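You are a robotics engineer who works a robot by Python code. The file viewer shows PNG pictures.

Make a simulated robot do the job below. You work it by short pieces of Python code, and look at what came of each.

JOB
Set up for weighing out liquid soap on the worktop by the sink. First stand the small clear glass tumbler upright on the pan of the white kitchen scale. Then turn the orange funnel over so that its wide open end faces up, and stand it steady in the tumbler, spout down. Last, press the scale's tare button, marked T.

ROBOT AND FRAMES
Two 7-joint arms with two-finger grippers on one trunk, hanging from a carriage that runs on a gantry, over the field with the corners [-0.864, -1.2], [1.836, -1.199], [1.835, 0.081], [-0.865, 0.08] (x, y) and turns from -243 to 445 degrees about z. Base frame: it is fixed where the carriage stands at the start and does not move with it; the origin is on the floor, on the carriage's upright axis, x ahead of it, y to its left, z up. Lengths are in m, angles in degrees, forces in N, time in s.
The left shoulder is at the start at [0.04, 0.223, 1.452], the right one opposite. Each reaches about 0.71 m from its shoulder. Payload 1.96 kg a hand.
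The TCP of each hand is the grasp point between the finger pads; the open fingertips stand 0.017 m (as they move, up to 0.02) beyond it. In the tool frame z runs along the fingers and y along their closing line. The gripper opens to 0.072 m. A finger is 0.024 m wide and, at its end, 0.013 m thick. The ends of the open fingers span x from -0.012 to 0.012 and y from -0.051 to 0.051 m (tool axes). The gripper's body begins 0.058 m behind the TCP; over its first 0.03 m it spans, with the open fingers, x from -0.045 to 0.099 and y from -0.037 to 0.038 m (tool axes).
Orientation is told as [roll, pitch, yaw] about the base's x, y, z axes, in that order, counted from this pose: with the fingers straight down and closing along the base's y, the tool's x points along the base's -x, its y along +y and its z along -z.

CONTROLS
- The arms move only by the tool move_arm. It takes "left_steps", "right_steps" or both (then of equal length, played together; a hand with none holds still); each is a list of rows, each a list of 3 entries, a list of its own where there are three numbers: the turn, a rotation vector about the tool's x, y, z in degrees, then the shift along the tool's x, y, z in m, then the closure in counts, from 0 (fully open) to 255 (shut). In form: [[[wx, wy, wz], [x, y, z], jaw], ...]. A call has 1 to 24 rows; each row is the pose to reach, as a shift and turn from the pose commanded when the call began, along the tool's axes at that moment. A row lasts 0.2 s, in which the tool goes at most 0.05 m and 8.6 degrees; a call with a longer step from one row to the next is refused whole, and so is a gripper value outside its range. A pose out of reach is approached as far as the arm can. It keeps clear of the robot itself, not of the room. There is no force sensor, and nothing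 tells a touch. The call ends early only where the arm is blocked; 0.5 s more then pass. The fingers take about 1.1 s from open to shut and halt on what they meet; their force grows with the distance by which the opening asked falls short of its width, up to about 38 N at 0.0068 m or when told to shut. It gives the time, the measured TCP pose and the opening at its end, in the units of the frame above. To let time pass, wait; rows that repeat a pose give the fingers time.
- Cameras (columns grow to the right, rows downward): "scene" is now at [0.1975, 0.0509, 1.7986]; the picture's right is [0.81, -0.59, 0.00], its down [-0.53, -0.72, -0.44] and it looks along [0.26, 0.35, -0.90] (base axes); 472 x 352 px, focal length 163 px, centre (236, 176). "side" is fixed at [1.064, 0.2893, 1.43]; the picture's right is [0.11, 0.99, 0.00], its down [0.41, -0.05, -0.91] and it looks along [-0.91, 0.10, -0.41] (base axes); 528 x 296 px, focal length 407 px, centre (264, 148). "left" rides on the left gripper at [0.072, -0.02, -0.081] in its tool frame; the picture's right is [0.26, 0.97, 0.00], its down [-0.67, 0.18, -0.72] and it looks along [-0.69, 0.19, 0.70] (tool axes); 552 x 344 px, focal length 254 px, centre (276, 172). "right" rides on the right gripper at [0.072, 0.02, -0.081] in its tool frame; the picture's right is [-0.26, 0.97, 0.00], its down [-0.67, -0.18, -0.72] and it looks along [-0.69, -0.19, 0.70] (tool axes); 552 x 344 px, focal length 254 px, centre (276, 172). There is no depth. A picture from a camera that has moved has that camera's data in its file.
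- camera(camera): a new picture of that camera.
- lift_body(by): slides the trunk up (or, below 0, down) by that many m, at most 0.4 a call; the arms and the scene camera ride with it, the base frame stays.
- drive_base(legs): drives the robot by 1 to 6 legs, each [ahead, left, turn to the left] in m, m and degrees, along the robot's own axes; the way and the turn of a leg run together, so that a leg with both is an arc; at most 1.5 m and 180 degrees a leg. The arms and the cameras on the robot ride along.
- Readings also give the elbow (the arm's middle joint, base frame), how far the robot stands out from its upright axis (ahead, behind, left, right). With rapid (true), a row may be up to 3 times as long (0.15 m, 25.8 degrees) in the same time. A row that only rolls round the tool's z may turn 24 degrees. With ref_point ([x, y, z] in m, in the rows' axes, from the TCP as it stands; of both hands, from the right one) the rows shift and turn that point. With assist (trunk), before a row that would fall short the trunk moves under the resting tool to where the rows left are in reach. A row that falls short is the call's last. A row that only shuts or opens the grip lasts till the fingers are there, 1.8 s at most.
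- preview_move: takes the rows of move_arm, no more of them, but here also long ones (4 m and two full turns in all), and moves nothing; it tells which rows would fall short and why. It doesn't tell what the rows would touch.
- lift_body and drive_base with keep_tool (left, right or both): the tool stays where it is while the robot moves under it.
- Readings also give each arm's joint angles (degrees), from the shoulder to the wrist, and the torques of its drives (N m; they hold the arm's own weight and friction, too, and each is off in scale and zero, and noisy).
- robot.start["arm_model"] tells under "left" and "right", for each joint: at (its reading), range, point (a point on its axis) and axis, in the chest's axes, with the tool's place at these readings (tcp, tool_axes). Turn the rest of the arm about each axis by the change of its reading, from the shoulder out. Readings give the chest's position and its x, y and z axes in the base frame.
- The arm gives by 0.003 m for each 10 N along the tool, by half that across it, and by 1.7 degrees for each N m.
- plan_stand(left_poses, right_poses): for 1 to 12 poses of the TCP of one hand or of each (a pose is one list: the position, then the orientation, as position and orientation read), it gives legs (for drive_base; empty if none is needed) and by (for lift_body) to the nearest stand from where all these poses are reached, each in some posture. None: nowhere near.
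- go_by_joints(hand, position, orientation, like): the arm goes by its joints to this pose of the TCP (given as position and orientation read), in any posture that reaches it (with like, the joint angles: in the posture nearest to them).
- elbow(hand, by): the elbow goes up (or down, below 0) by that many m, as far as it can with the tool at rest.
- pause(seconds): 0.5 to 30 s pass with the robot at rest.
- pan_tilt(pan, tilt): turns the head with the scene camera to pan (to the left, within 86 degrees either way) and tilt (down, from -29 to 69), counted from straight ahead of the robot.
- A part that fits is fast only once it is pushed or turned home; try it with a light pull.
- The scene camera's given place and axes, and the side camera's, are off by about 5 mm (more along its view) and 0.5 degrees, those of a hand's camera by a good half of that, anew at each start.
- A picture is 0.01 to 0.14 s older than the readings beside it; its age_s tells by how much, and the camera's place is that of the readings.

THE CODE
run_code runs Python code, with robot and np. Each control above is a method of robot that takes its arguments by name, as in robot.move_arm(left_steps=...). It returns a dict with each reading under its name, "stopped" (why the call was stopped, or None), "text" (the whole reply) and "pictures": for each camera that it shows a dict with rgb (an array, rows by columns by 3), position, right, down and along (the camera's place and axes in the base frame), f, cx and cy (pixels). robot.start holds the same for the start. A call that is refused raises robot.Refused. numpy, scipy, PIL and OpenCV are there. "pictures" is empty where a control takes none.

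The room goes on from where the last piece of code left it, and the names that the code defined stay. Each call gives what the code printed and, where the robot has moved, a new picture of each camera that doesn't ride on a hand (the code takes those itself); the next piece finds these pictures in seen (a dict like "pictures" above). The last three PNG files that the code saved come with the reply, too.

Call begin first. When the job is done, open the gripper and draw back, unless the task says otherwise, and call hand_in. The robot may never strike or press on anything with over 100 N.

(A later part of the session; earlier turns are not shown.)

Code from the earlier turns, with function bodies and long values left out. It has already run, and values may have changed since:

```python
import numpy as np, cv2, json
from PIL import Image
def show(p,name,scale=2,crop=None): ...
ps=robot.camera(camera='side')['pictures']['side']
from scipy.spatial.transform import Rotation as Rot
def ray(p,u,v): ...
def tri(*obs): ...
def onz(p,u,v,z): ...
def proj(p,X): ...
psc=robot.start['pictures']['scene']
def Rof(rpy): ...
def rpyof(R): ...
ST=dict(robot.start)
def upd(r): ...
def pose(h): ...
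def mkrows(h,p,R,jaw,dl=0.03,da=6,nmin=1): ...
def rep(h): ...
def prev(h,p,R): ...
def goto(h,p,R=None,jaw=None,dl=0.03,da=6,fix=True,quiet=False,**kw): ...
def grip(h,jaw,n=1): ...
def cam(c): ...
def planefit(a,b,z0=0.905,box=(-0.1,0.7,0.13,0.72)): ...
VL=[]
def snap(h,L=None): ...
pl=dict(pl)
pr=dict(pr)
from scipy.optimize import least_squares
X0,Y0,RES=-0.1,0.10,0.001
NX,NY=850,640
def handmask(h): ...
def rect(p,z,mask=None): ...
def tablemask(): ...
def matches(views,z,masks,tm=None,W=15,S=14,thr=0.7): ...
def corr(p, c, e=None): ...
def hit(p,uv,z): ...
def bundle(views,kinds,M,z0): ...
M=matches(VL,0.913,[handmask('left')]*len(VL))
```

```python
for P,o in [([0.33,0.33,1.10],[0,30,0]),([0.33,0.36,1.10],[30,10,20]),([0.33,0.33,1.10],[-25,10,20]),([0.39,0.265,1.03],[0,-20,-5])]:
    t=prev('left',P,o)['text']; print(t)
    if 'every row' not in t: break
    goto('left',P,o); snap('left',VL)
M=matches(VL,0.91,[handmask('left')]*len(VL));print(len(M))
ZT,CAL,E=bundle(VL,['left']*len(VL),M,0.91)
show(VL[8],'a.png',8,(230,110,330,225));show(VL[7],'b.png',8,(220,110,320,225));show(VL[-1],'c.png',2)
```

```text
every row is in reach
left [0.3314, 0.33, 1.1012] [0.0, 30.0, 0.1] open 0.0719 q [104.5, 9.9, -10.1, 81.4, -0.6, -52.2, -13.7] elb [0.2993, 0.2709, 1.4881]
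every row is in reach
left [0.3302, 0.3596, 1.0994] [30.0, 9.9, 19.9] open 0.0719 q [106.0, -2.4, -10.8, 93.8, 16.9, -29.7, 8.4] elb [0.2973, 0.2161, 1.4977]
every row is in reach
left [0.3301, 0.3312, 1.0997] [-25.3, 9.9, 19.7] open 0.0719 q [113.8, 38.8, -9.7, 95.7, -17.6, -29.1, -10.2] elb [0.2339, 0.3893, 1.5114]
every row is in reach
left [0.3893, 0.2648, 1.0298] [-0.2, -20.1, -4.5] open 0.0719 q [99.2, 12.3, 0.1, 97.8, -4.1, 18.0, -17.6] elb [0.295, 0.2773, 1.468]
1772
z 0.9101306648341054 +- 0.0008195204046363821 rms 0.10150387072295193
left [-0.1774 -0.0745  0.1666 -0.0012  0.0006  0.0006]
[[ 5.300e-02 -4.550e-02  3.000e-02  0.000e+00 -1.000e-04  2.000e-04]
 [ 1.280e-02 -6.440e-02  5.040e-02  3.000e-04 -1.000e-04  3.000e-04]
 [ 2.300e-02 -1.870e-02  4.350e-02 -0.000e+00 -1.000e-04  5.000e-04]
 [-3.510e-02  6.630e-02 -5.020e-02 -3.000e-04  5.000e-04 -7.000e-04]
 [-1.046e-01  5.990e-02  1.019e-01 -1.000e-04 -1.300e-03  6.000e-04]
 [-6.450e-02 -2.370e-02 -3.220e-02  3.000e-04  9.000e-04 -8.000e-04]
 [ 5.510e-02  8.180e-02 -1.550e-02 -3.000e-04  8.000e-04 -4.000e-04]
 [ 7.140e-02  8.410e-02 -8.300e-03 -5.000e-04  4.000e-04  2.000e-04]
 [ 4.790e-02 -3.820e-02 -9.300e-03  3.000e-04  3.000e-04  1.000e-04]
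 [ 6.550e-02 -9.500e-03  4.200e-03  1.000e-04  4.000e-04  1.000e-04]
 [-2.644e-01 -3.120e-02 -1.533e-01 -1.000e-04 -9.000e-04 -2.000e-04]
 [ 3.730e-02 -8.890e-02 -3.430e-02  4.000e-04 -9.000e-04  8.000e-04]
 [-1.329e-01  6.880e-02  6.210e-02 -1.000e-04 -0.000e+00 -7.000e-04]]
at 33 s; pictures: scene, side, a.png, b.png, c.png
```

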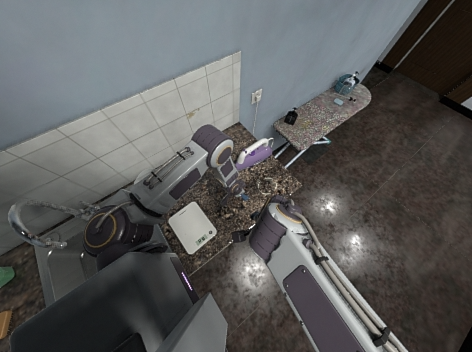

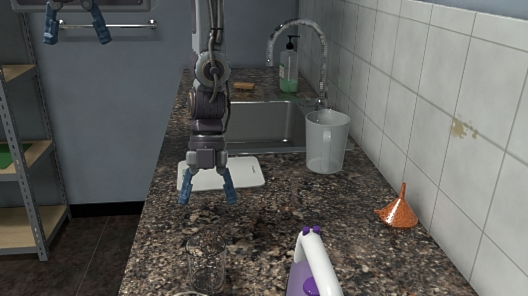

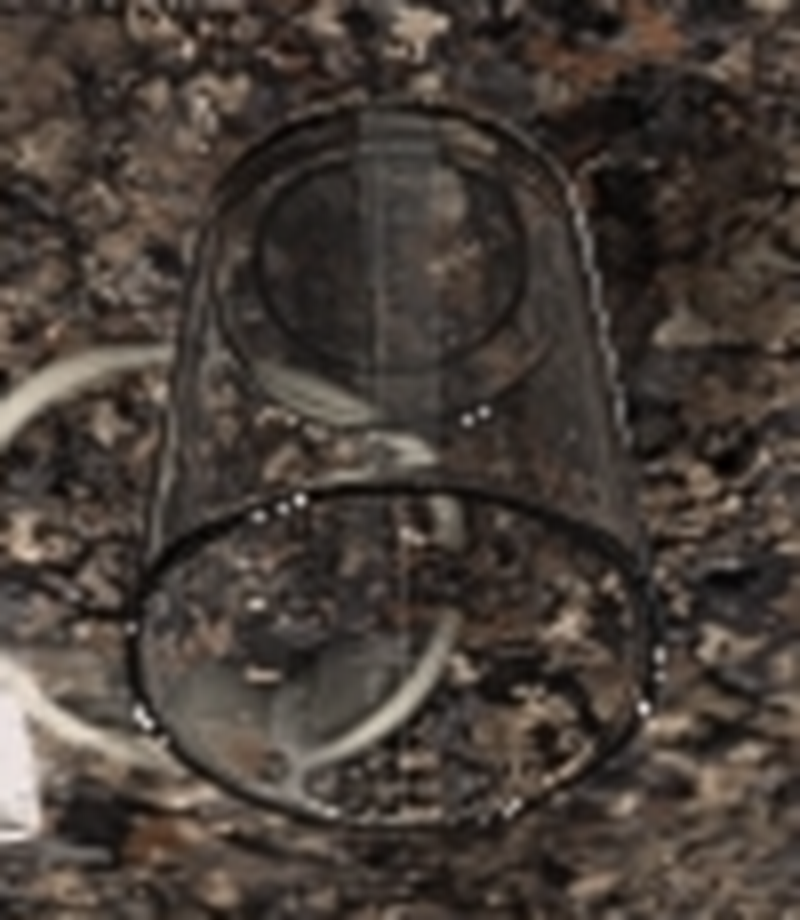

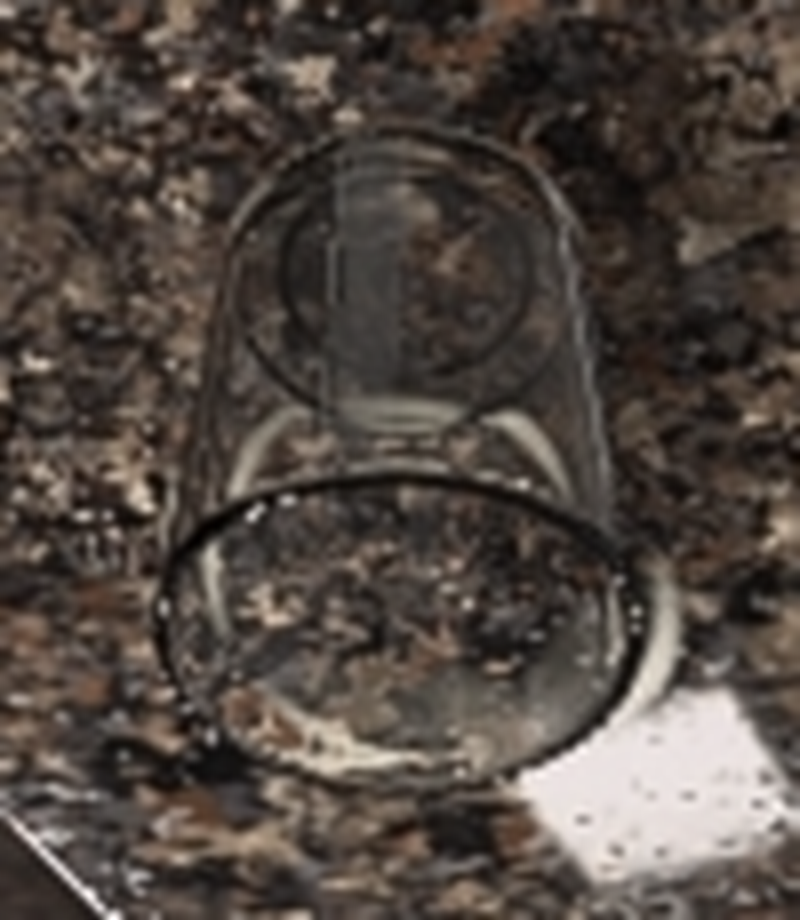

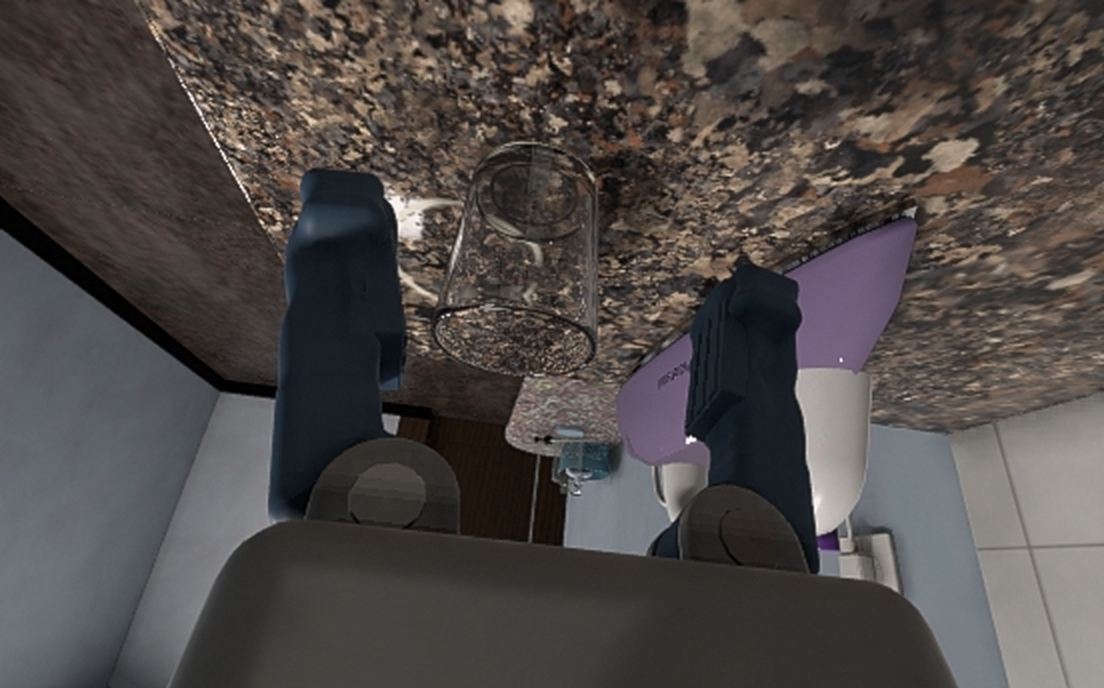

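```python
V=[corr(p,CAL['left'],e) for p,e in zip(VL,E)]
def fitcirc(obs,x0,zfix=None):
    def f(x):
        z=x[2] if zfix is None else zfix
        return np.concatenate([np.linalg.norm(hit(p,np.array(uv,float),z)[:,:2]-x[:2],axis=1)-x[3] for p,uv in obs]+[[1e-6*(x[2]-x0[2])]])
    s=least_squares(f,x0);return s.x.round(4),np.abs(s.fun).max().round(4)
a=np.array([(126,640),(668,650),(390,480),(400,834),(190,535),(590,530),(200,780),(600,775)])/8+[230,110]
b=np.array([(152,620),(650,625),(400,470),(400,795),(220,512),(580,518)])/8+[220,110]
c=np.array([(432,330),(598,352),(510,304),(530,376)])/2
print(fitcirc([(V[8],a),(V[7],b),(V[12],c)],[.488,.257,.995,.034]))
a=np.array([(390,100),(240,160),(540,155),(200,230),(585,215)])/8+[230,110]
b=np.array([(400,125),(260,190),(540,175)])/8+[220,110]
c=np.array([(535,141),(485,158),(590,168)])/2
print(fitcirc([(V[8],a),(V[7],b),(V[12],c)],[.488,.257,.91,.03],0.912))
def circ(cx,cy,z,r,n=60):
    t=np.linspace(0,2*np.pi,n);return np.stack([cx+r*np.cos(t),cy+r*np.sin(t),np.full(n,z)],1)
def overlay(p,curves,name,scale=4,crop=None,margin=25,dots=True):
    UV=[np.atleast_2d(proj(p,c)) for c in curves]
    if crop is None:
        A=np.vstack(UV);crop=(int(max(0,A[:,0].min()-margin)),int(max(0,A[:,1].min()-margin)),int(min(p['rgb'].shape[1],A[:,0].max()+margin)),int(min(p['rgb'].shape[0],A[:,1].max()+margin)))
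    im=Image.fromarray(p['rgb']).crop(crop);im=np.array(im.resize((int(im.width*scale),int(im.height*scale)),Image.LANCZOS))
    for uv in UV:
        for q in (uv-crop[:2])*scale: cv2.circle(im,(int(q[0]),int(q[1])),2 if len(uv)>3 else 3,(0,255,0),-1)
    Image.fromarray(im).save(name);print(name,'crop',crop,'scale',scale)
print('T',tri((V[4],722/2,213/2),(V[3],716/1.5,79/1.5)))
print('funnel tip',tri((V[0],526,77),(V[1],195+484/6,71+620/6),(V[3],68/1.5,282/1.5)))
overlay(V[12],[circ(.488,.257,.995,.034,30),circ(.488,.257,.91,.03,30)],'c.png',6)
```

```text
(array([0.4896, 0.261 , 0.9949, 0.0352]), np.float64(0.0009))
(array([0.4895, 0.261 , 0.91  , 0.0302]), np.float64(0.0012))
T (array([0.1617, 0.2074, 0.9338]), [0.0007, 0.0007])
funnel tip (array([0.3275, 0.6881, 0.996 ]), [0.0002, 0.0003, 0.0001])
c.png crop (187, 42, 320, 211) scale 6
at 33 s; pictures: c.png
```

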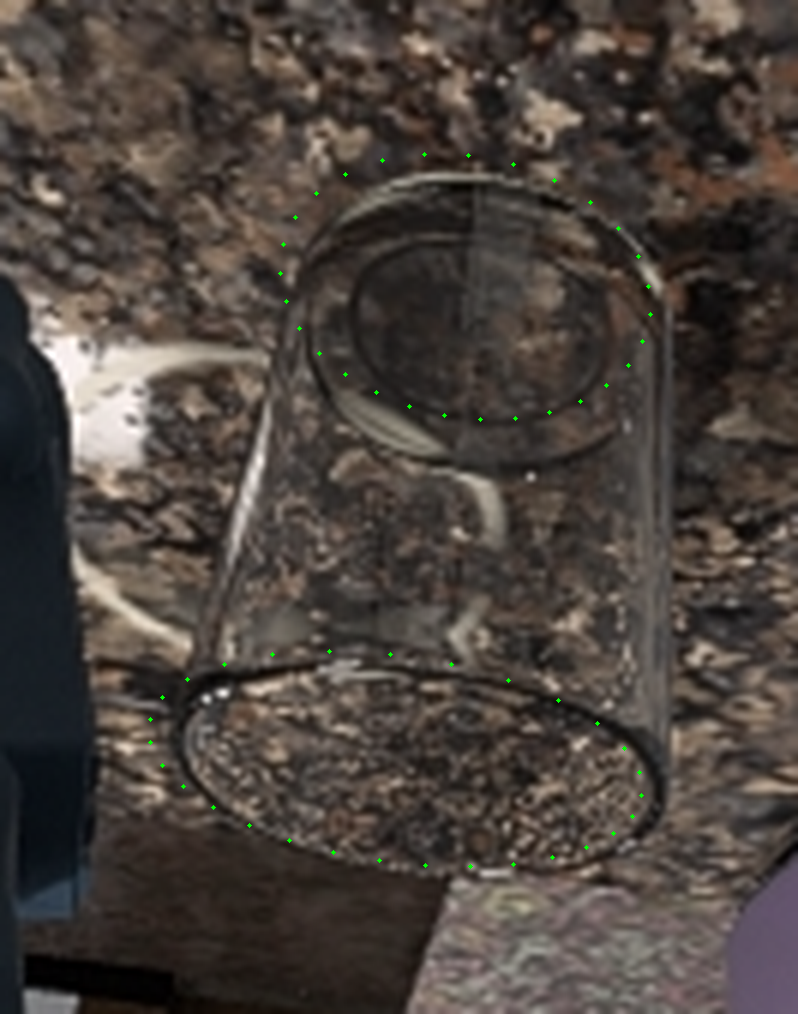

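```python
goto('left',[0.36,0.30,1.12],[0,0,0])
P,o=[0.33,0.12,1.19],[0,0,90]
t=prev('right',P,o)['text'];print(t)
show(cam('side'),'s.png',8,(170,100,290,200))
show(pl,'l.png',4,(120,70,430,300))
```

```text
left [0.36, 0.3007, 1.1204] [0.3, 0.1, 0.3] open 0.0719 q [119.7, 12.8, -5.6, 106.1, 1.7, -12.8, -14.0] elb [0.2714, 0.2832, 1.5537]
right hand would fall short: row 14, 15, 16 (row 14: joint 2, 5 at its end (1 is at the shoulder); short by 0.009 m and 5.0 degrees; no clear posture reaches the last pose from here; it does with the tool turned by [11.0, 11.0, 0.0] degrees about the base axes; with assist the robot looks for a place from which the rows are in reach)
at 35 s; pictures: scene, side, s.png, l.png
```

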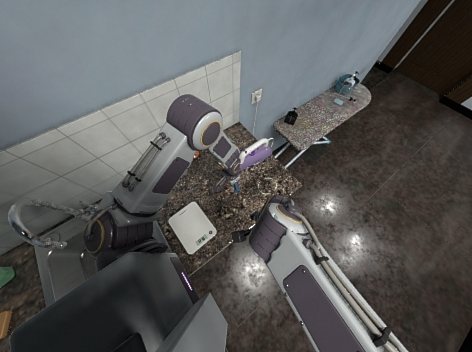

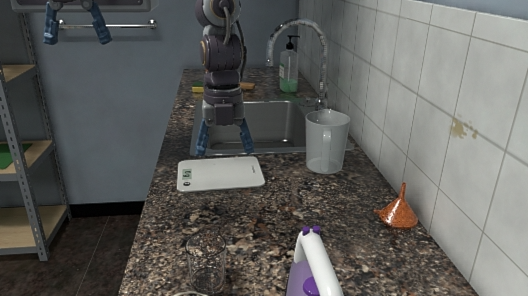

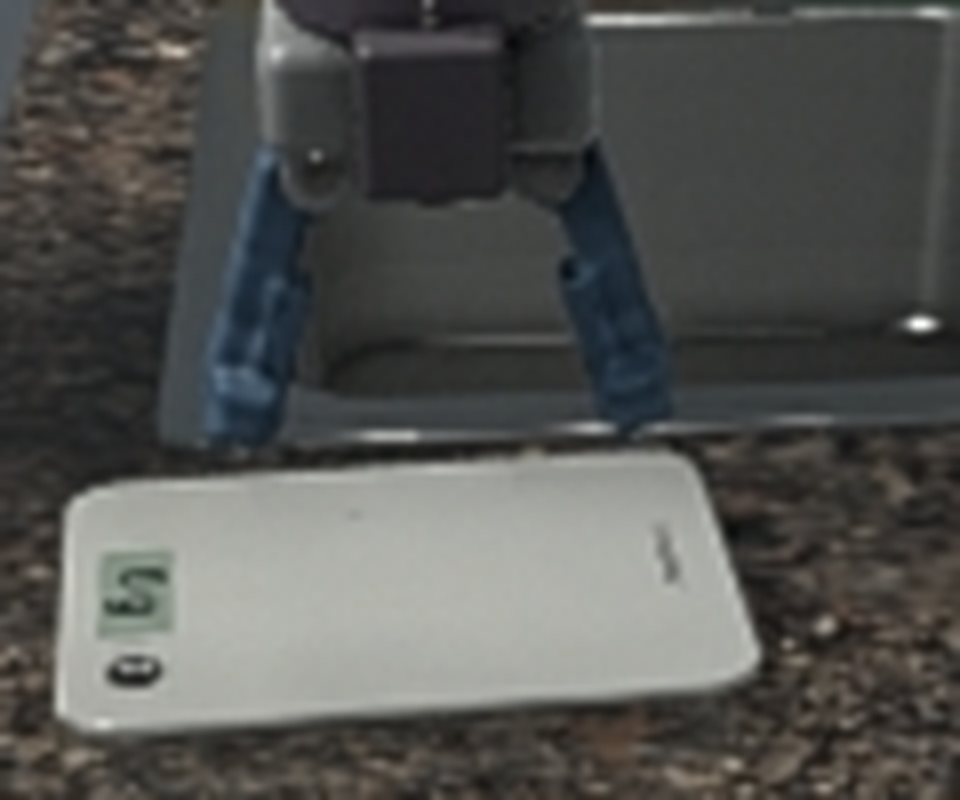

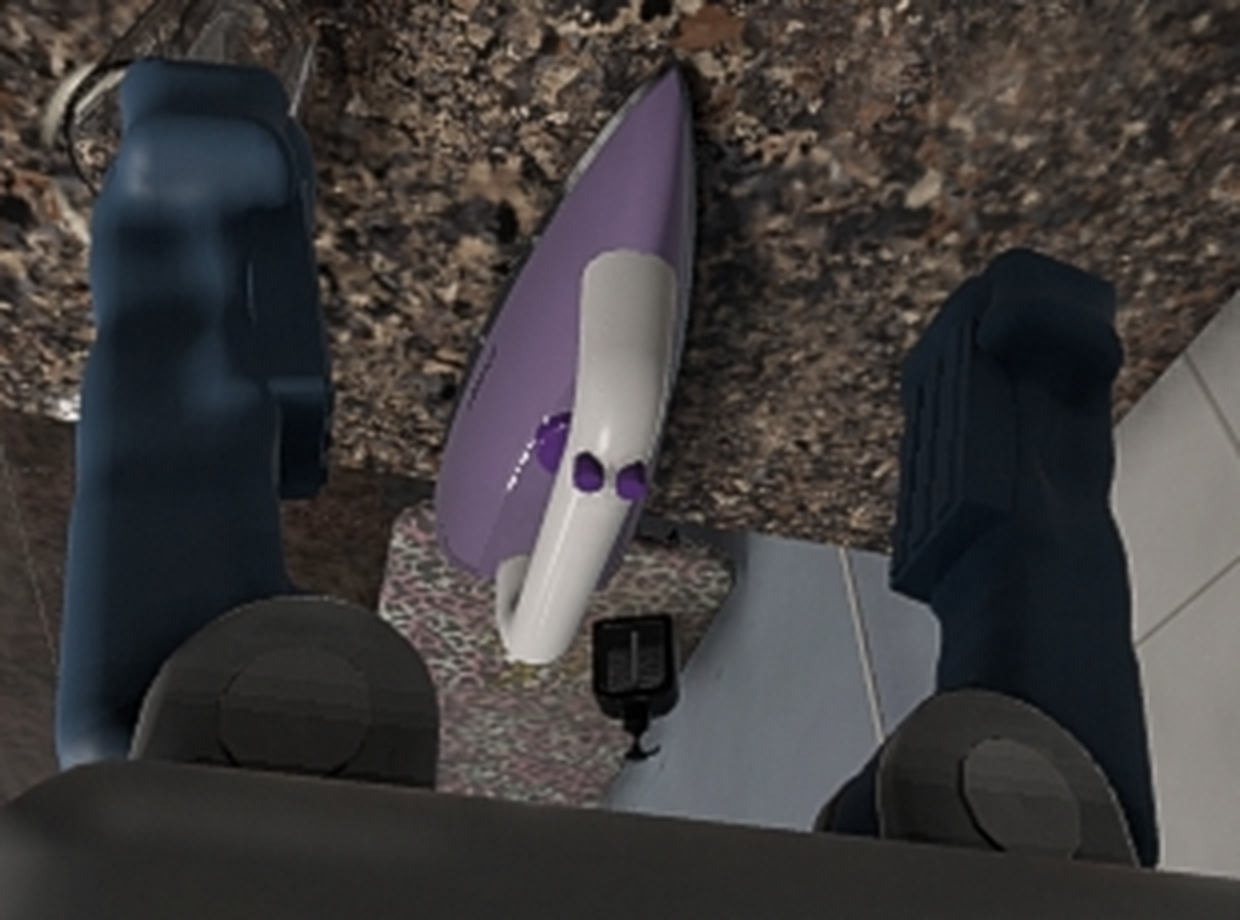

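```python
ims=[];ims2=[]
for j in (60,128,200,255):
    grip('left',j); s=cam('side'); l=cam('left')
    ims.append(cv2.resize(s['rgb'][100:170,190:260],None,fx=7,fy=7,interpolation=cv2.INTER_LANCZOS4))
    ims2.append(cv2.resize(l['rgb'][70:300,130:430],None,fx=2.2,fy=2.2,interpolation=cv2.INTER_LANCZOS4))
def tile(ims,n,name,g=1.0):
    A=np.vstack([np.hstack(ims[i:i+n]) for i in range(0,len(ims),n)])
    Image.fromarray((255*(A/255.)**g).astype(np.uint8)).save(name)
tile(ims,2,'a.png',0.8);tile(ims2,2,'b.png',0.6)
```

```text
left [0.3599, 0.3009, 1.1204] [0.1, -0.3, 0.2] open 0.0549 q [119.8, 13.1, -5.7, 106.4, 1.4, -12.3, -14.3] elb [0.2714, 0.2877, 1.5535]
left [0.3599, 0.3009, 1.1204] [0.1, -0.3, 0.2] open 0.0359 q [119.8, 13.1, -5.7, 106.4, 1.4, -12.3, -14.3] elb [0.2714, 0.2877, 1.5535]
left [0.3599, 0.3009, 1.1204] [0.1, -0.3, 0.2] open 0.0159 q [119.8, 13.1, -5.7, 106.4, 1.4, -12.3, -14.3] elb [0.2714, 0.2877, 1.5535]
left [0.3599, 0.3009, 1.1204] [0.1, -0.3, 0.3] open 0.0002 q [119.8, 13.1, -5.7, 106.4, 1.4, -12.3, -14.3] elb [0.2714, 0.2877, 1.5535]
at 38 s; pictures: scene, side, a.png, b.png
```

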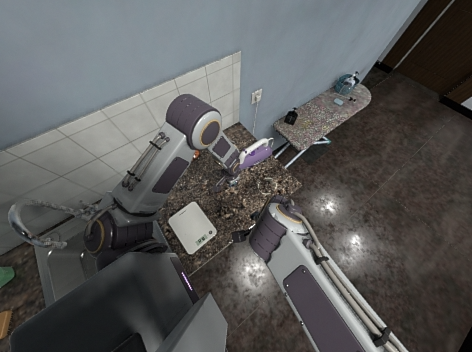

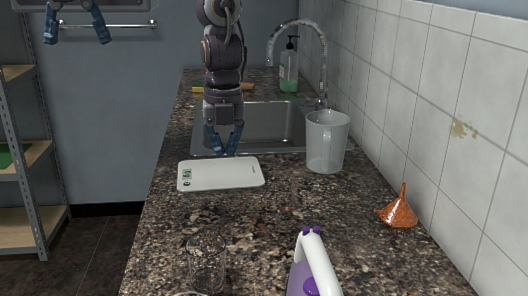

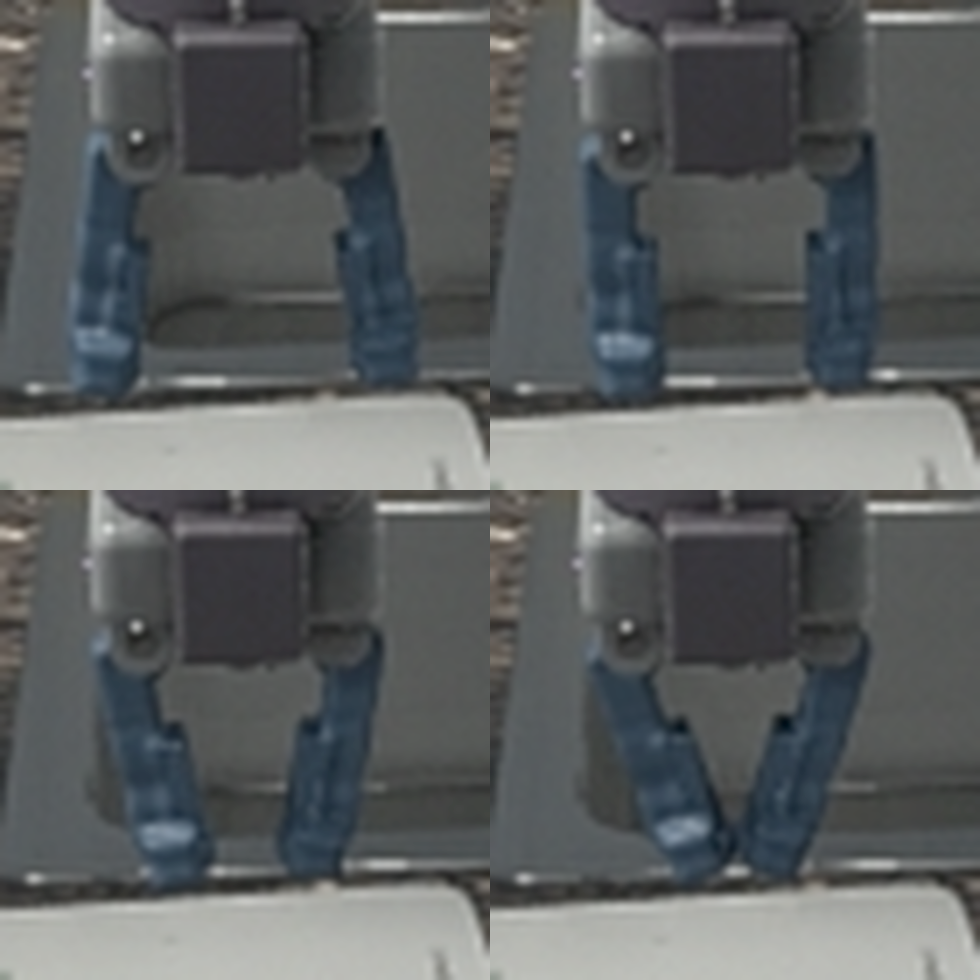

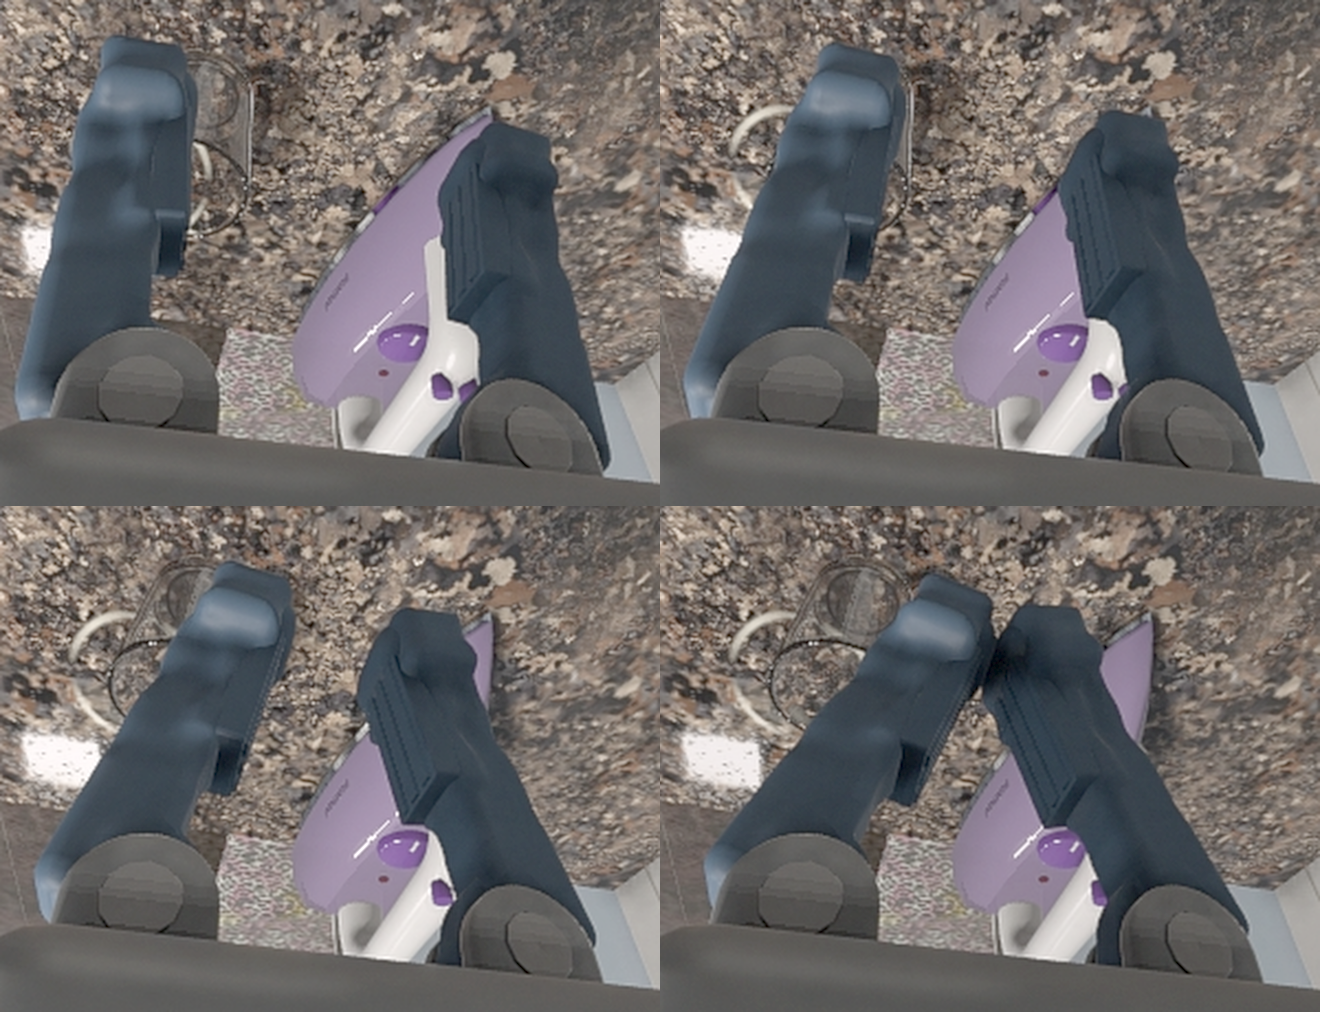

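```python
grip('left',0)
ZT=0.910
ox,oy=195,71
a=np.array([(308,350),(655,340),(480,208),(360,245),(620,255),(330,420),(640,420)])/6+[ox,oy]
print('funnel rim',fitcirc([(V[1],a)],[.3275,.688,.912,.042],0.912))
for u,v in [(567,160),(620,180),(535,207),(607,235)]: print('tab',onz(V[1],ox+u/6,oy+v/6,0.912))
for u,v in [(103,364),(485,314),(680,288),(891,261)]: print('wall',onz(V[1],u/2,v/2,ZT))
print('scale')
for u,v in [(382,176),(772,158),(438,381),(690,374)]: print(onz(V[4],u/2,v/2,0.930))
for u,v in [(455,190),(752,22),(770,195)]: print(onz(V[3],u/1.5,v/1.5,0.930))
print('tap end',tri((psc,62,245),(ps,270,62)))
print('jug handle',tri((V[4],100/2,245/2),(V[3],343/1.5,290/1.5)))
AM=robot.start['arm_model']
def fk(h,q,full=False):
    m=AM[h];R=np.eye(3);t=np.zeros(3);pts=[];axs=[]
    for i in range(7):
        p=np.array(m['point'][i]);a=np.array(m['axis'][i]);a/=np.linalg.norm(a)
        pts.append(R@p+t);axs.append(R@a)
        Ri=Rot.from_rotvec(a*np.radians(q[i]-m['at'][i])).as_matrix()
        t=t+R@(p-Ri@p);R=R@Ri
    P=R@np.array(m['tcp'])+t;Rt=R@np.array(m['tool_axes']).T
    return (P,Rt,np.array(pts),np.array(axs)) if full else (P,Rt)
def chest(): return np.array(ST['chest position']),np.array(ST['chest axes']).T
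P,Rt=fk('left',ST['left_joint angles']);c,Cx=chest();print(c+Cx@P,rpyof(Cx@Rt),ST['left_position'])
overlay(V[3],[circ(.3275,.6881,.912,.042,30),circ(.3275,.6881,.96,.006,8),circ(.3275,.6881,.996,.0045,8)],'a.png',8)
show(V[3],'b.png',8,(440,10,530,140))
```

```text
left [0.3599, 0.3009, 1.1204] [0.1, -0.3, 0.2] open 0.072 q [119.8, 13.1, -5.7, 106.4, 1.4, -12.3, -14.3] elb [0.2714, 0.2877, 1.5535]
funnel rim (array([0.3277, 0.6863, 0.912 , 0.0423]), np.float64(0.001))
tab [0.3005 0.6368 0.912 ]
tab [0.2898 0.6435 0.912 ]
tab [0.309  0.6468 0.912 ]
tab [0.2942 0.6567 0.912 ]
wall [0.7369 0.7265 0.91  ]
wall [0.3889 0.7281 0.91  ]
wall [0.2357 0.7284 0.91  ]
wall [0.0852 0.7297 0.91  ]
scale
[0.1816 0.3928 0.93  ]
[0.1915 0.1886 0.93  ]
[0.0128 0.3902 0.93  ]
[0.021  0.1977 0.93  ]
[0.1813 0.3999 0.93  ]
[0.1856 0.1831 0.93  ]
[0.0191 0.1758 0.93  ]
tap end (array([-0.3125,  0.4662,  1.1296]), [0.0018, 0.0018])
jug handle (array([0.1426, 0.563 , 0.9379]), [0.0007, 0.0007])
[0.35876164 0.30130598 1.12020444] [-0.05163945 -0.28039607  0.20018195] [0.3599, 0.3009, 1.1204]
a.png crop (16, 95, 138, 215) scale 8
at 40 s; pictures: scene, side, a.png, b.png
```

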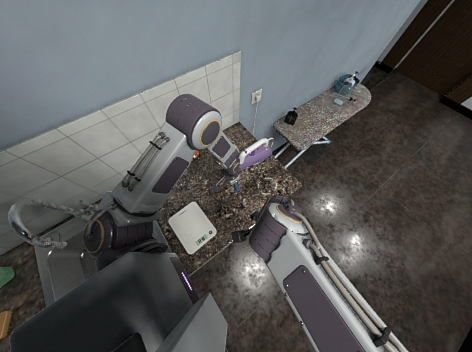

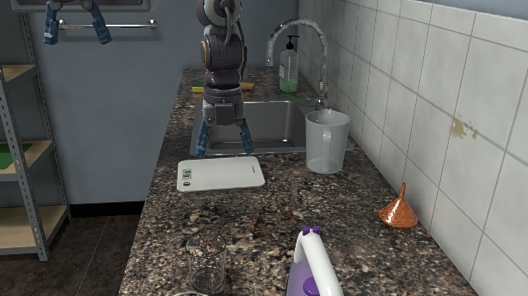

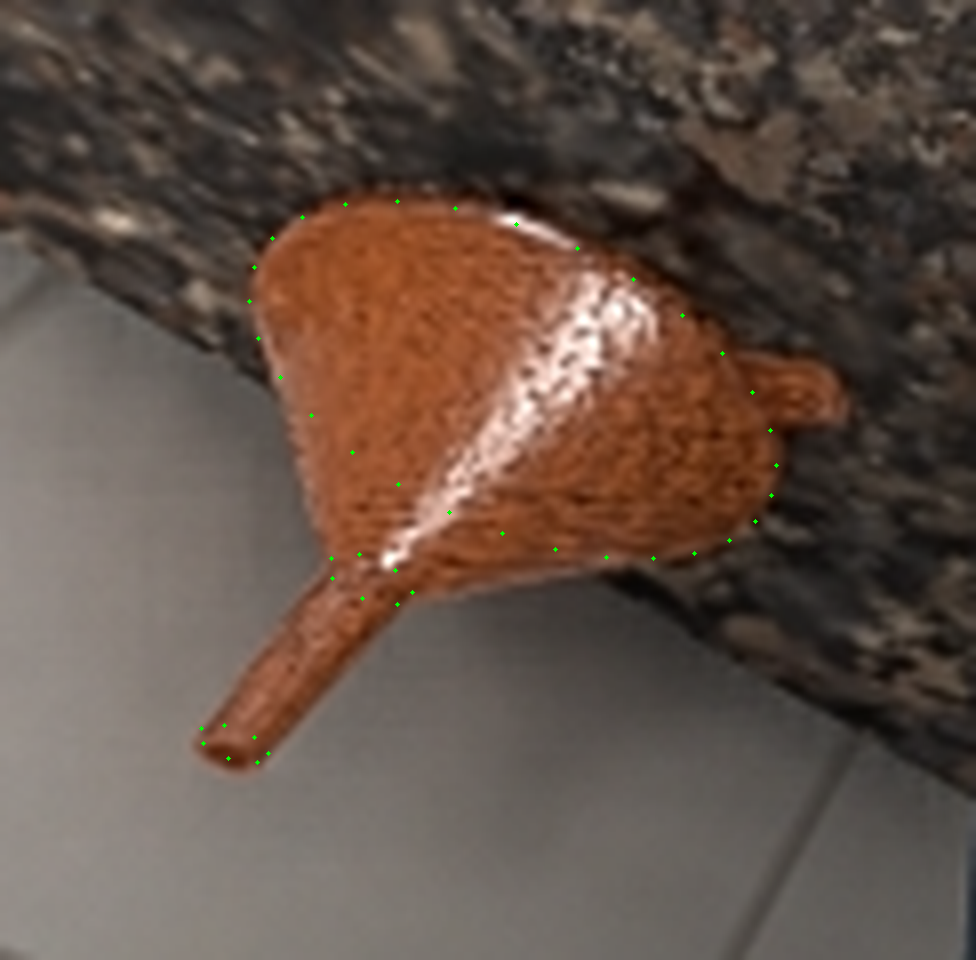

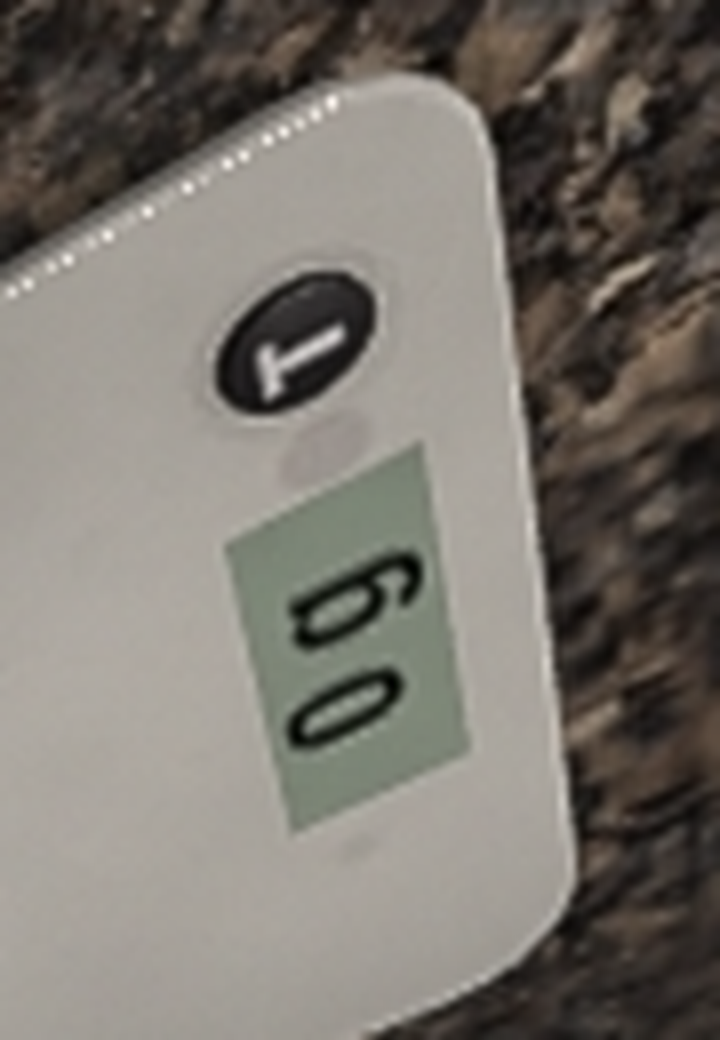

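```python
def Raz(phi,th,roll=0):
    # fingers point to azimuth phi, th below level; roll 0: camera on top
    f,t=np.radians([phi,th]);z=np.array([np.cos(t)*np.cos(f),np.cos(t)*np.sin(f),-np.sin(t)]);x=np.array([np.sin(t)*np.cos(f),np.sin(t)*np.sin(f),np.cos(t)])
    return np.stack([x,np.cross(z,x),z],1)@Rot.from_euler('z',roll,degrees=True).as_matrix()
def rodr(a,t):
    K=np.array([[0,-a[2],a[1]],[a[2],0,-a[0]],[-a[1],a[0],0]]);return np.eye(3)+np.sin(t)*K+(1-np.cos(t))*K@K
AMn={h:{k:np.array(v) for k,v in AM[h].items()} for h in AM}
for h in AMn: AMn[h]['axis']/=np.linalg.norm(AMn[h]['axis'],axis=1)[:,None]
def fk(h,q,full=False):
    m=AMn[h];R=np.eye(3);t=np.zeros(3);pts=[];axs=[]
    for i in range(7):
        p=m['point'][i];a=m['axis'][i];pts.append(R@p+t);axs.append(R@a)
        Ri=rodr(a,np.radians(q[i]-m['at'][i]));t=t+R@(p-Ri@p);R=R@Ri
    P=R@m['tcp']+t;Rt=R@m['tool_axes'].T
    return (P,Rt,np.array(pts),np.array(axs)) if full else (P,Rt)
def standT(s): return np.array([s[0],s[1],s[3]]),Rot.from_euler('z',s[2],degrees=True).as_matrix()
def ik(h,P,R,s,q0,it=60,center=0.0):
    c,C=standT(s);Pt=C.T@(np.array(P)-c);Rt=C.T@R;q=np.array(q0,float);lo,hi=AMn[h]['range'].T
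    for k in range(it):
        p,r,pts,axs=fk(h,q,True)
        e=np.r_[Pt-p,0.2*cv2.Rodrigues(Rt@r.T)[0].ravel()]
        n=np.linalg.norm(e)
        if n<3e-4 and (center==0 or k>25): return q,standT(s)[0]+(C@pts.T).T
        J=np.vstack([np.cross(axs,p-pts).T,0.2*axs.T]);Ji=J.T@np.linalg.inv(J@J.T+1e-4*np.eye(6))
        dq=np.degrees(Ji@e)
        if center and k<=25:
            g=np.exp(-(q-lo)/15)-np.exp(-(hi-q)/15);dq+=center*(np.eye(7)-Ji@J)@g*15
        dq*=min(1,25/max(1e-9,np.abs(dq).max()));q=np.clip(q+dq,lo,hi)
    return None
def margin(h,q): lo,hi=AMn[h]['range'].T;return np.minimum(q-lo,hi-q).min()
rng=np.random.default_rng(0)
def sols(h,P,R,s,n=12):
    lo,hi=AMn[h]['range'].T;out=[]
    for i in range(n):
        r=ik(h,P,R,s,lo+(hi-lo)*(0.1+0.8*rng.random(7)),center=0.5)
        if r and all(np.abs(r[0]-o[0]).max()>15 for o in out): out.append(r)
    return sorted(out,key=lambda o:-margin(h,o[0]))
def psol(h,P,R,s,tag='',n=12,k=3):
    S=sols(h,P,R,s,n)
    if not S: print(tag,'none')
    for q,pts in S[:k]: print(tag,'m %.0f'%margin(h,q),q.round(0),'elb',pts[3].round(2),'wr',pts[5].round(2))
    return S
np.set_printoptions(suppress=True,linewidth=160)
import time;t0=time.time()
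for s in [(0.45,-0.25,90,1.30),(0.45,-0.15,90,1.35)]:
    print(s)
    for phi in (50,70,90): psol('left',[0.49,0.255,0.958],Raz(phi,15),s,'grasp %d'%phi)
    for phi in (70,90,110): psol('left',[0.10,0.30,0.98],Raz(phi,15),s,'place %d'%phi)
print(time.time()-t0)
```

```text
(0.45, -0.25, 90, 1.3)
grasp 50 m 36 [ 36.  13. 108.  67. -11.   7.  43.] elb [ 0.19 -0.05  1.1 ] wr [0.38 0.13 1.  ]
grasp 50 m 35 [ 59.  12.  63.  64. -30.  17.  80.] elb [0.2  0.01 1.16] wr [0.38 0.13 1.  ]
grasp 50 m 0 [ 83. -23.  -7.  64. -29.  52. 156.] elb [0.32 0.03 1.24] wr [0.38 0.13 1.  ]
grasp 70 m 29 [ 45.   6.  81.  63. -37.  33.  61.] elb [ 0.23 -0.03  1.11] wr [0.43 0.1  1.  ]
grasp 70 m 28 [ 56.   5.  63.  63. -37.  42.  79.] elb [0.23 0.   1.14] wr [0.43 0.1  1.  ]
grasp 70 m 17 [ 75.  -6.  34.  66. -20.  57. 123.] elb [0.27 0.03 1.21] wr [0.43 0.1  1.  ]
grasp 90 m 16 [ 57.  -7.  58.  53. -29.  66.  96.] elb [ 0.28 -0.    1.15] wr [0.49 0.09 1.  ]
grasp 90 m 15 [ 47.  -8.  71.  47. -45.  55.  71.] elb [ 0.29 -0.03  1.12] wr [0.49 0.09 1.  ]
grasp 90 m 14 [ 65.  -9.  52.  57.  -8.  70. 120.] elb [0.29 0.01 1.18] wr [0.49 0.09 1.  ]
place 70 m 41 [ 64.  49.  53.  56. -43.  -3. 102.] elb [ 0.05 -0.05  1.2 ] wr [0.04 0.14 1.02]
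place 70 m 28 [ 34.  52. 119.  63.  -9. -16.  65.] elb [ 0.04 -0.1   1.16] wr [0.04 0.14 1.02]
place 70 m 22 [  32.    9. -125.   47.   60.   27.  -25.] elb [ 0.16 -0.06  1.09] wr [0.04 0.14 1.02]
place 90 m 47 [ 65.  50.  59.  71. -37.  24.  96.] elb [ 0.04 -0.05  1.21] wr [0.1  0.13 1.02]
place 90 m 44 [ 74.  46.  41.  70. -40.  30. 106.] elb [ 0.05 -0.03  1.22] wr [0.1  0.13 1.02]
place 90 m 41 [ 84.  36.  15.  69. -43.  40. 125.] elb [0.08 0.   1.25] wr [0.1  0.13 1.02]
place 110 m 52 [ 66.  44.  60.  74. -32.  52. 101.] elb [ 0.06 -0.03  1.2 ] wr [0.16 0.14 1.02]
place 110 m 48 [ 49.  46.  86.  73. -36.  44.  81.] elb [ 0.06 -0.06  1.17] wr [0.16 0.14 1.02]
place 110 m 34 [ 85.  34.  29.  76. -15.  60. 138.] elb [0.09 0.01 1.25] wr [0.16 0.14 1.02]
(0.45, -0.15, 90, 1.35)
grasp 50 m 40 [ 24.  17.  99.  77. -27.   7.  37.] elb [ 0.18 -0.    1.12] wr [0.38 0.13 1.  ]
grasp 50 m 39 [ 42.  16.  68.  74. -43.  18.  58.] elb [0.18 0.06 1.15] wr [0.38 0.13 1.  ]
grasp 50 m 32 [ 54.   9.  44.  71. -52.  30.  76.] elb [0.21 0.09 1.18] wr [0.38 0.13 1.  ]
grasp 70 m 29 [ 23.   6.  90.  69. -52.  22.  37.] elb [ 0.23 -0.01  1.11] wr [0.43 0.1  1.  ]
grasp 70 m 26 [ 10.   3. 113.  72. -41.  10.  20.] elb [ 0.24 -0.05  1.09] wr [0.43 0.1  1.  ]
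grasp 70 m 25 [ 38.   5.  63.  66. -59.  39.  56.] elb [0.23 0.04 1.14] wr [0.43 0.1  1.  ]
grasp 90 m 11 [ 23. -12.  84.  44. -70.  35.  42.] elb [ 0.31 -0.02  1.12] wr [0.49 0.09 1.  ]
grasp 90 m 10 [ 59. -13.  40.  66. -10.  86. 129.] elb [0.3  0.09 1.2 ] wr [0.49 0.09 1.  ]
place 70 m 48 [ 26.  60.  99.  74. -36. -12.  73.] elb [ 0.01 -0.04  1.22] wr [0.04 0.14 1.02]
place 70 m 39 [ 38.  60.  79.  72. -45.  -7.  80.] elb [ 0.02 -0.02  1.23] wr [0.04 0.14 1.02]
place 70 m 27 [ 53.  56.  51.  68. -57.   1.  91.] elb [0.02 0.01 1.24] wr [0.04 0.14 1.02]
place 90 m 34 [ 34.  58.  83.  81. -50.  19.  74.] elb [ 0.02 -0.02  1.21] wr [0.1  0.13 1.02]
place 90 m 29 [ 44.  56.  68.  80. -55.  23.  80.] elb [ 0.02 -0.    1.22] wr [0.1  0.13 1.02]
place 90 m 24 [ 54.  53.  50.  79. -60.  29.  87.] elb [0.03 0.02 1.23] wr [0.1  0.13 1.02]
place 110 m 28 [  79.    5.    3.   83.   56.   72. -124.] elb [0.21 0.14 1.27] wr [0.16 0.14 1.02]
place 110 m 27 [ 20.  47. 105.  83. -57.  35.  58.] elb [ 0.05 -0.04  1.17] wr [0.16 0.14 1.02]
place 110 m 23 [ 68.  39.  27.  82. -61.  67. 102.] elb [0.07 0.08 1.25] wr [0.16 0.14 1.02]
3.5095622539520264
at 40 s; pictures: none, as the robot has not moved
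```

```python
goto('left',[0.34,0.30,1.25],[0,0,0])
print(prev('right',[0.33,-0.25,1.28],[0,0,0])['text'])
goto('right',[0.33,-0.25,1.28],[0,0,0])
r=upd(robot.drive_base(legs=[[0.45,-0.22,0],[0,0,90]]));print(r['text'])
```

```text
left [0.3393, 0.3002, 1.2507] [-0.1, 0.2, -0.3] open 0.072 q [148.6, 10.0, -10.5, 121.0, 3.3, -26.5, -15.8] elb [0.1949, 0.2727, 1.6561]
every row is in reach
right [0.3301, -0.2493, 1.2799] [-0.4, -0.3, 0.0] open 0.0722 q [145.1, 39.0, 32.7, 124.3, 54.9, -23.9, -18.2] elb [0.1765, -0.3745, 1.6136]
clock: 51.7
left_position: [0.1394, 0.1104, 1.2511]
left_orientation: [-0.1, 0.3, 92.8]
left_opening: 0.072
left_joint angles: [148.6, 10.0, -10.4, 120.9, 3.2, -26.6, -15.8]
left_joint torques: [10.34, -2.94, -0.11, -2.0, 0.0, -0.15, 0.07]
left_elbow: [0.1762, -0.0305, 1.6575]
right_position: [0.6905, 0.1285, 1.2804]
right_orientation: [-0.3, -0.5, 93.0]
right_opening: 0.0722
right_joint angles: [145.1, 39.0, 32.7, 124.5, 54.9, -23.8, -18.1]
right_joint torques: [9.78, -3.2, 4.05, -2.21, -0.07, 0.13, 0.27]
right_elbow: [0.8227, -0.0159, 1.6109]
trunk travel left (down, up): [-0.775, 0.065]
robot x, y, heading: [0.4593, -0.2143, 92.9]
stands out: [0.385, 0.094, 0.352, 0.447]
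chest position: [0.457, -0.2151, 1.4516]
chest axes: [[-0.0511, 0.9987, 0.0], [-0.9987, -0.0511, 0.0001], [0.0001, 0.0, 1.0]]
head pan, tilt: [53.6, 64.2]
at 52 s; pictures: scene, side
```

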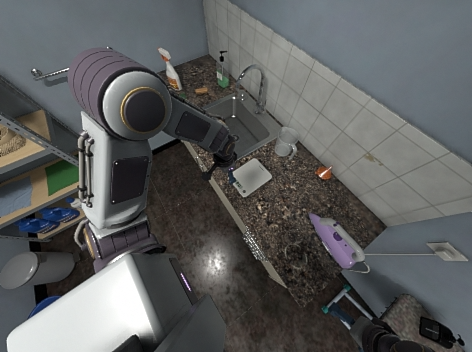

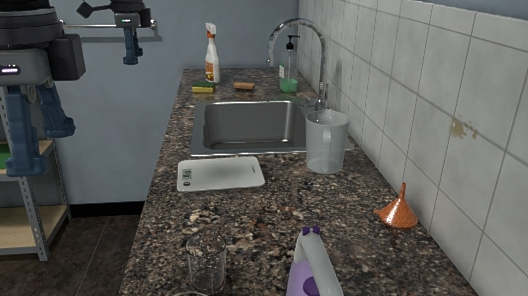

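```python
upd(robot.lift_body(by=-0.12)); upd(robot.pan_tilt(pan=15,tilt=55))
def stand():
    c,C=chest();return (c[0],c[1],float(np.degrees(np.arctan2(C[1,0],C[0,0]))),c[2])
print(stand())
VR=[]
pL2=snap('left')
for P,o in [([0.52,0.16,1.14],[0,0,130]),([0.45,0.20,1.13],[0,-15,150]),([0.45,0.20,1.12],[0,-20,100]),([0.42,0.18,1.12],[25,0,130]),([0.42,0.16,1.10],[-25,10,140]),([0.46,0.14,1.12],[0,20,120])]:
    t=prev('right',P,o)['text']; print(t)
    if 'every row' not in t: continue
    goto('right',P,o); snap('right',VR)
show(VR[-1],'r.png',1.5)
```

```text
(np.float64(0.457), np.float64(-0.2142), 92.8890152973828, np.float64(1.3322))
every row is in reach
right [0.5196, 0.1603, 1.1387] [-0.1, -0.2, 129.7] open 0.0722 q [130.3, 6.5, 46.1, 105.1, 43.8, -29.5, -31.8] elb [0.6768, 0.0496, 1.4848]
every row is in reach
right [0.4515, 0.1994, 1.1307] [0.1, -15.2, 149.9] open 0.0722 q [124.9, 3.6, 46.6, 97.1, 32.4, -20.8, -49.5] elb [0.6633, 0.0627, 1.4652]
every row is in reach
right [0.4502, 0.1999, 1.1186] [-0.1, -20.1, 99.9] open 0.0722 q [121.0, -2.0, 54.1, 98.7, 50.4, -5.3, 2.8] elb [0.6323, 0.0671, 1.4519]
every row is in reach
right [0.42, 0.1807, 1.1206] [25.2, 0.1, 129.9] open 0.0722 q [112.4, 1.8, 50.9, 77.7, 32.8, -47.1, -35.0] elb [0.6518, 0.0851, 1.4179]
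right hand would fall short: row 9 (row 9: joint 2, 5 at its end (1 is at the shoulder); short by 0.004 m and 8.0 degrees; the last pose is in reach with the trunk moved by 0.15 m; with assist the robot looks for a place from which the rows are in reach)
every row is in reach
right [0.4613, 0.1399, 1.1189] [-0.2, 19.9, 119.8] open 0.0722 q [120.9, -16.0, 42.4, 78.1, 49.0, -57.9, -25.5] elb [0.5771, 0.0549, 1.4393]
at 67 s; pictures: scene, side, r.png
```

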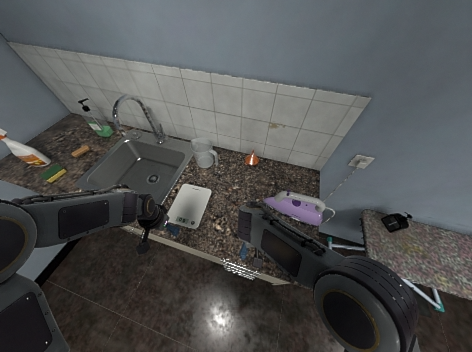

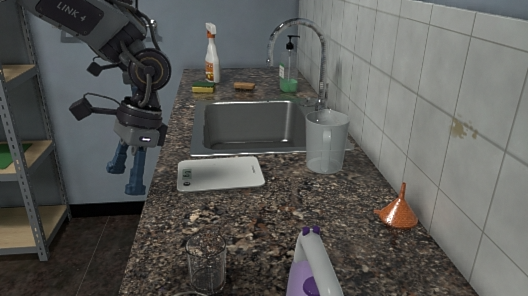

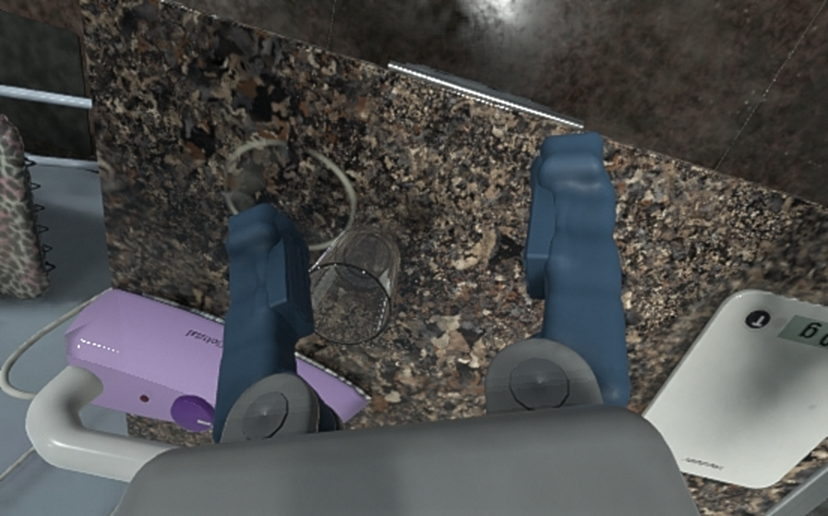

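```python
P,o=[0.72,0.10,1.16],[0,-10,150]
t=prev('right',P,o)['text']; print(t)
if 'every row' in t: goto('right',P,o); snap('right',VR)
views=[VL[i] for i in (1,2,3,4,5,6,8,9,10,11,12)]+[pL2,pr]+VR
kinds=['left']*12+['right']*(1+len(VR))
M=matches(views,0.91,[handmask(k) for k in kinds]);print(len(M))
ZT,CAL,E2=bundle(views,kinds,M,0.91)
```

```text
every row is in reach
right [0.7194, 0.0998, 1.16] [-0.1, -9.8, 150.2] open 0.0722 q [163.0, 51.5, 13.9, 134.0, 47.9, -19.9, -83.0] elb [0.8751, -0.0776, 1.4847]
4696
z 0.9099279157325181 +- 0.000541633897488919 rms 0.30418323519769636
left [-0.1861  0.0529  0.0516 -0.0011  0.0004  0.0013]
right [-0.0036  0.0192 -0.1004  0.0008 -0.0015  0.0023]
[[ 0.038  -0.0138  0.074   0.0001 -0.0001  0.0004]
 [ 0.0631 -0.0152  0.0454 -0.     -0.0001  0.0006]
 [ 0.0221  0.0523 -0.0554 -0.0002  0.0008 -0.0007]
 [-0.0451  0.0355  0.0888  0.0001 -0.001   0.0007]
 [-0.0227 -0.032  -0.0244  0.0006  0.0011 -0.001 ]
 [ 0.0817  0.1056 -0.0073 -0.0004  0.0008 -0.0004]
 [ 0.0853 -0.0097  0.0127  0.0002  0.0006  0.0001]
 [ 0.0251 -0.0094  0.0327  0.      0.0006  0.0002]
 [-0.2727  0.0254 -0.1208 -0.0003 -0.001  -0.0004]
 [ 0.085  -0.115   0.0029  0.0004 -0.0007  0.0009]
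 [-0.067   0.1023  0.1015 -0.0003  0.0005 -0.0007]
 [-0.0738 -0.0094 -0.047   0.0004  0.0001  0.0002]
 [-0.0464 -0.04   -0.0261  0.0002 -0.0001 -0.0001]
 [-0.0294  0.0487  0.0613 -0.0003 -0.0001  0.0004]
 [ 0.0432  0.0183 -0.0387 -0.0014  0.0003 -0.    ]
 [-0.1931 -0.0845  0.1294  0.0013 -0.0009 -0.    ]
 [ 0.0188 -0.1092  0.0012 -0.0002 -0.0012 -0.0005]
 [ 0.0487  0.0445 -0.0258 -0.      0.0003  0.0004]
 [-0.0454  0.1452 -0.0741 -0.0002 -0.0001  0.    ]]
at 70 s; pictures: scene, side
```

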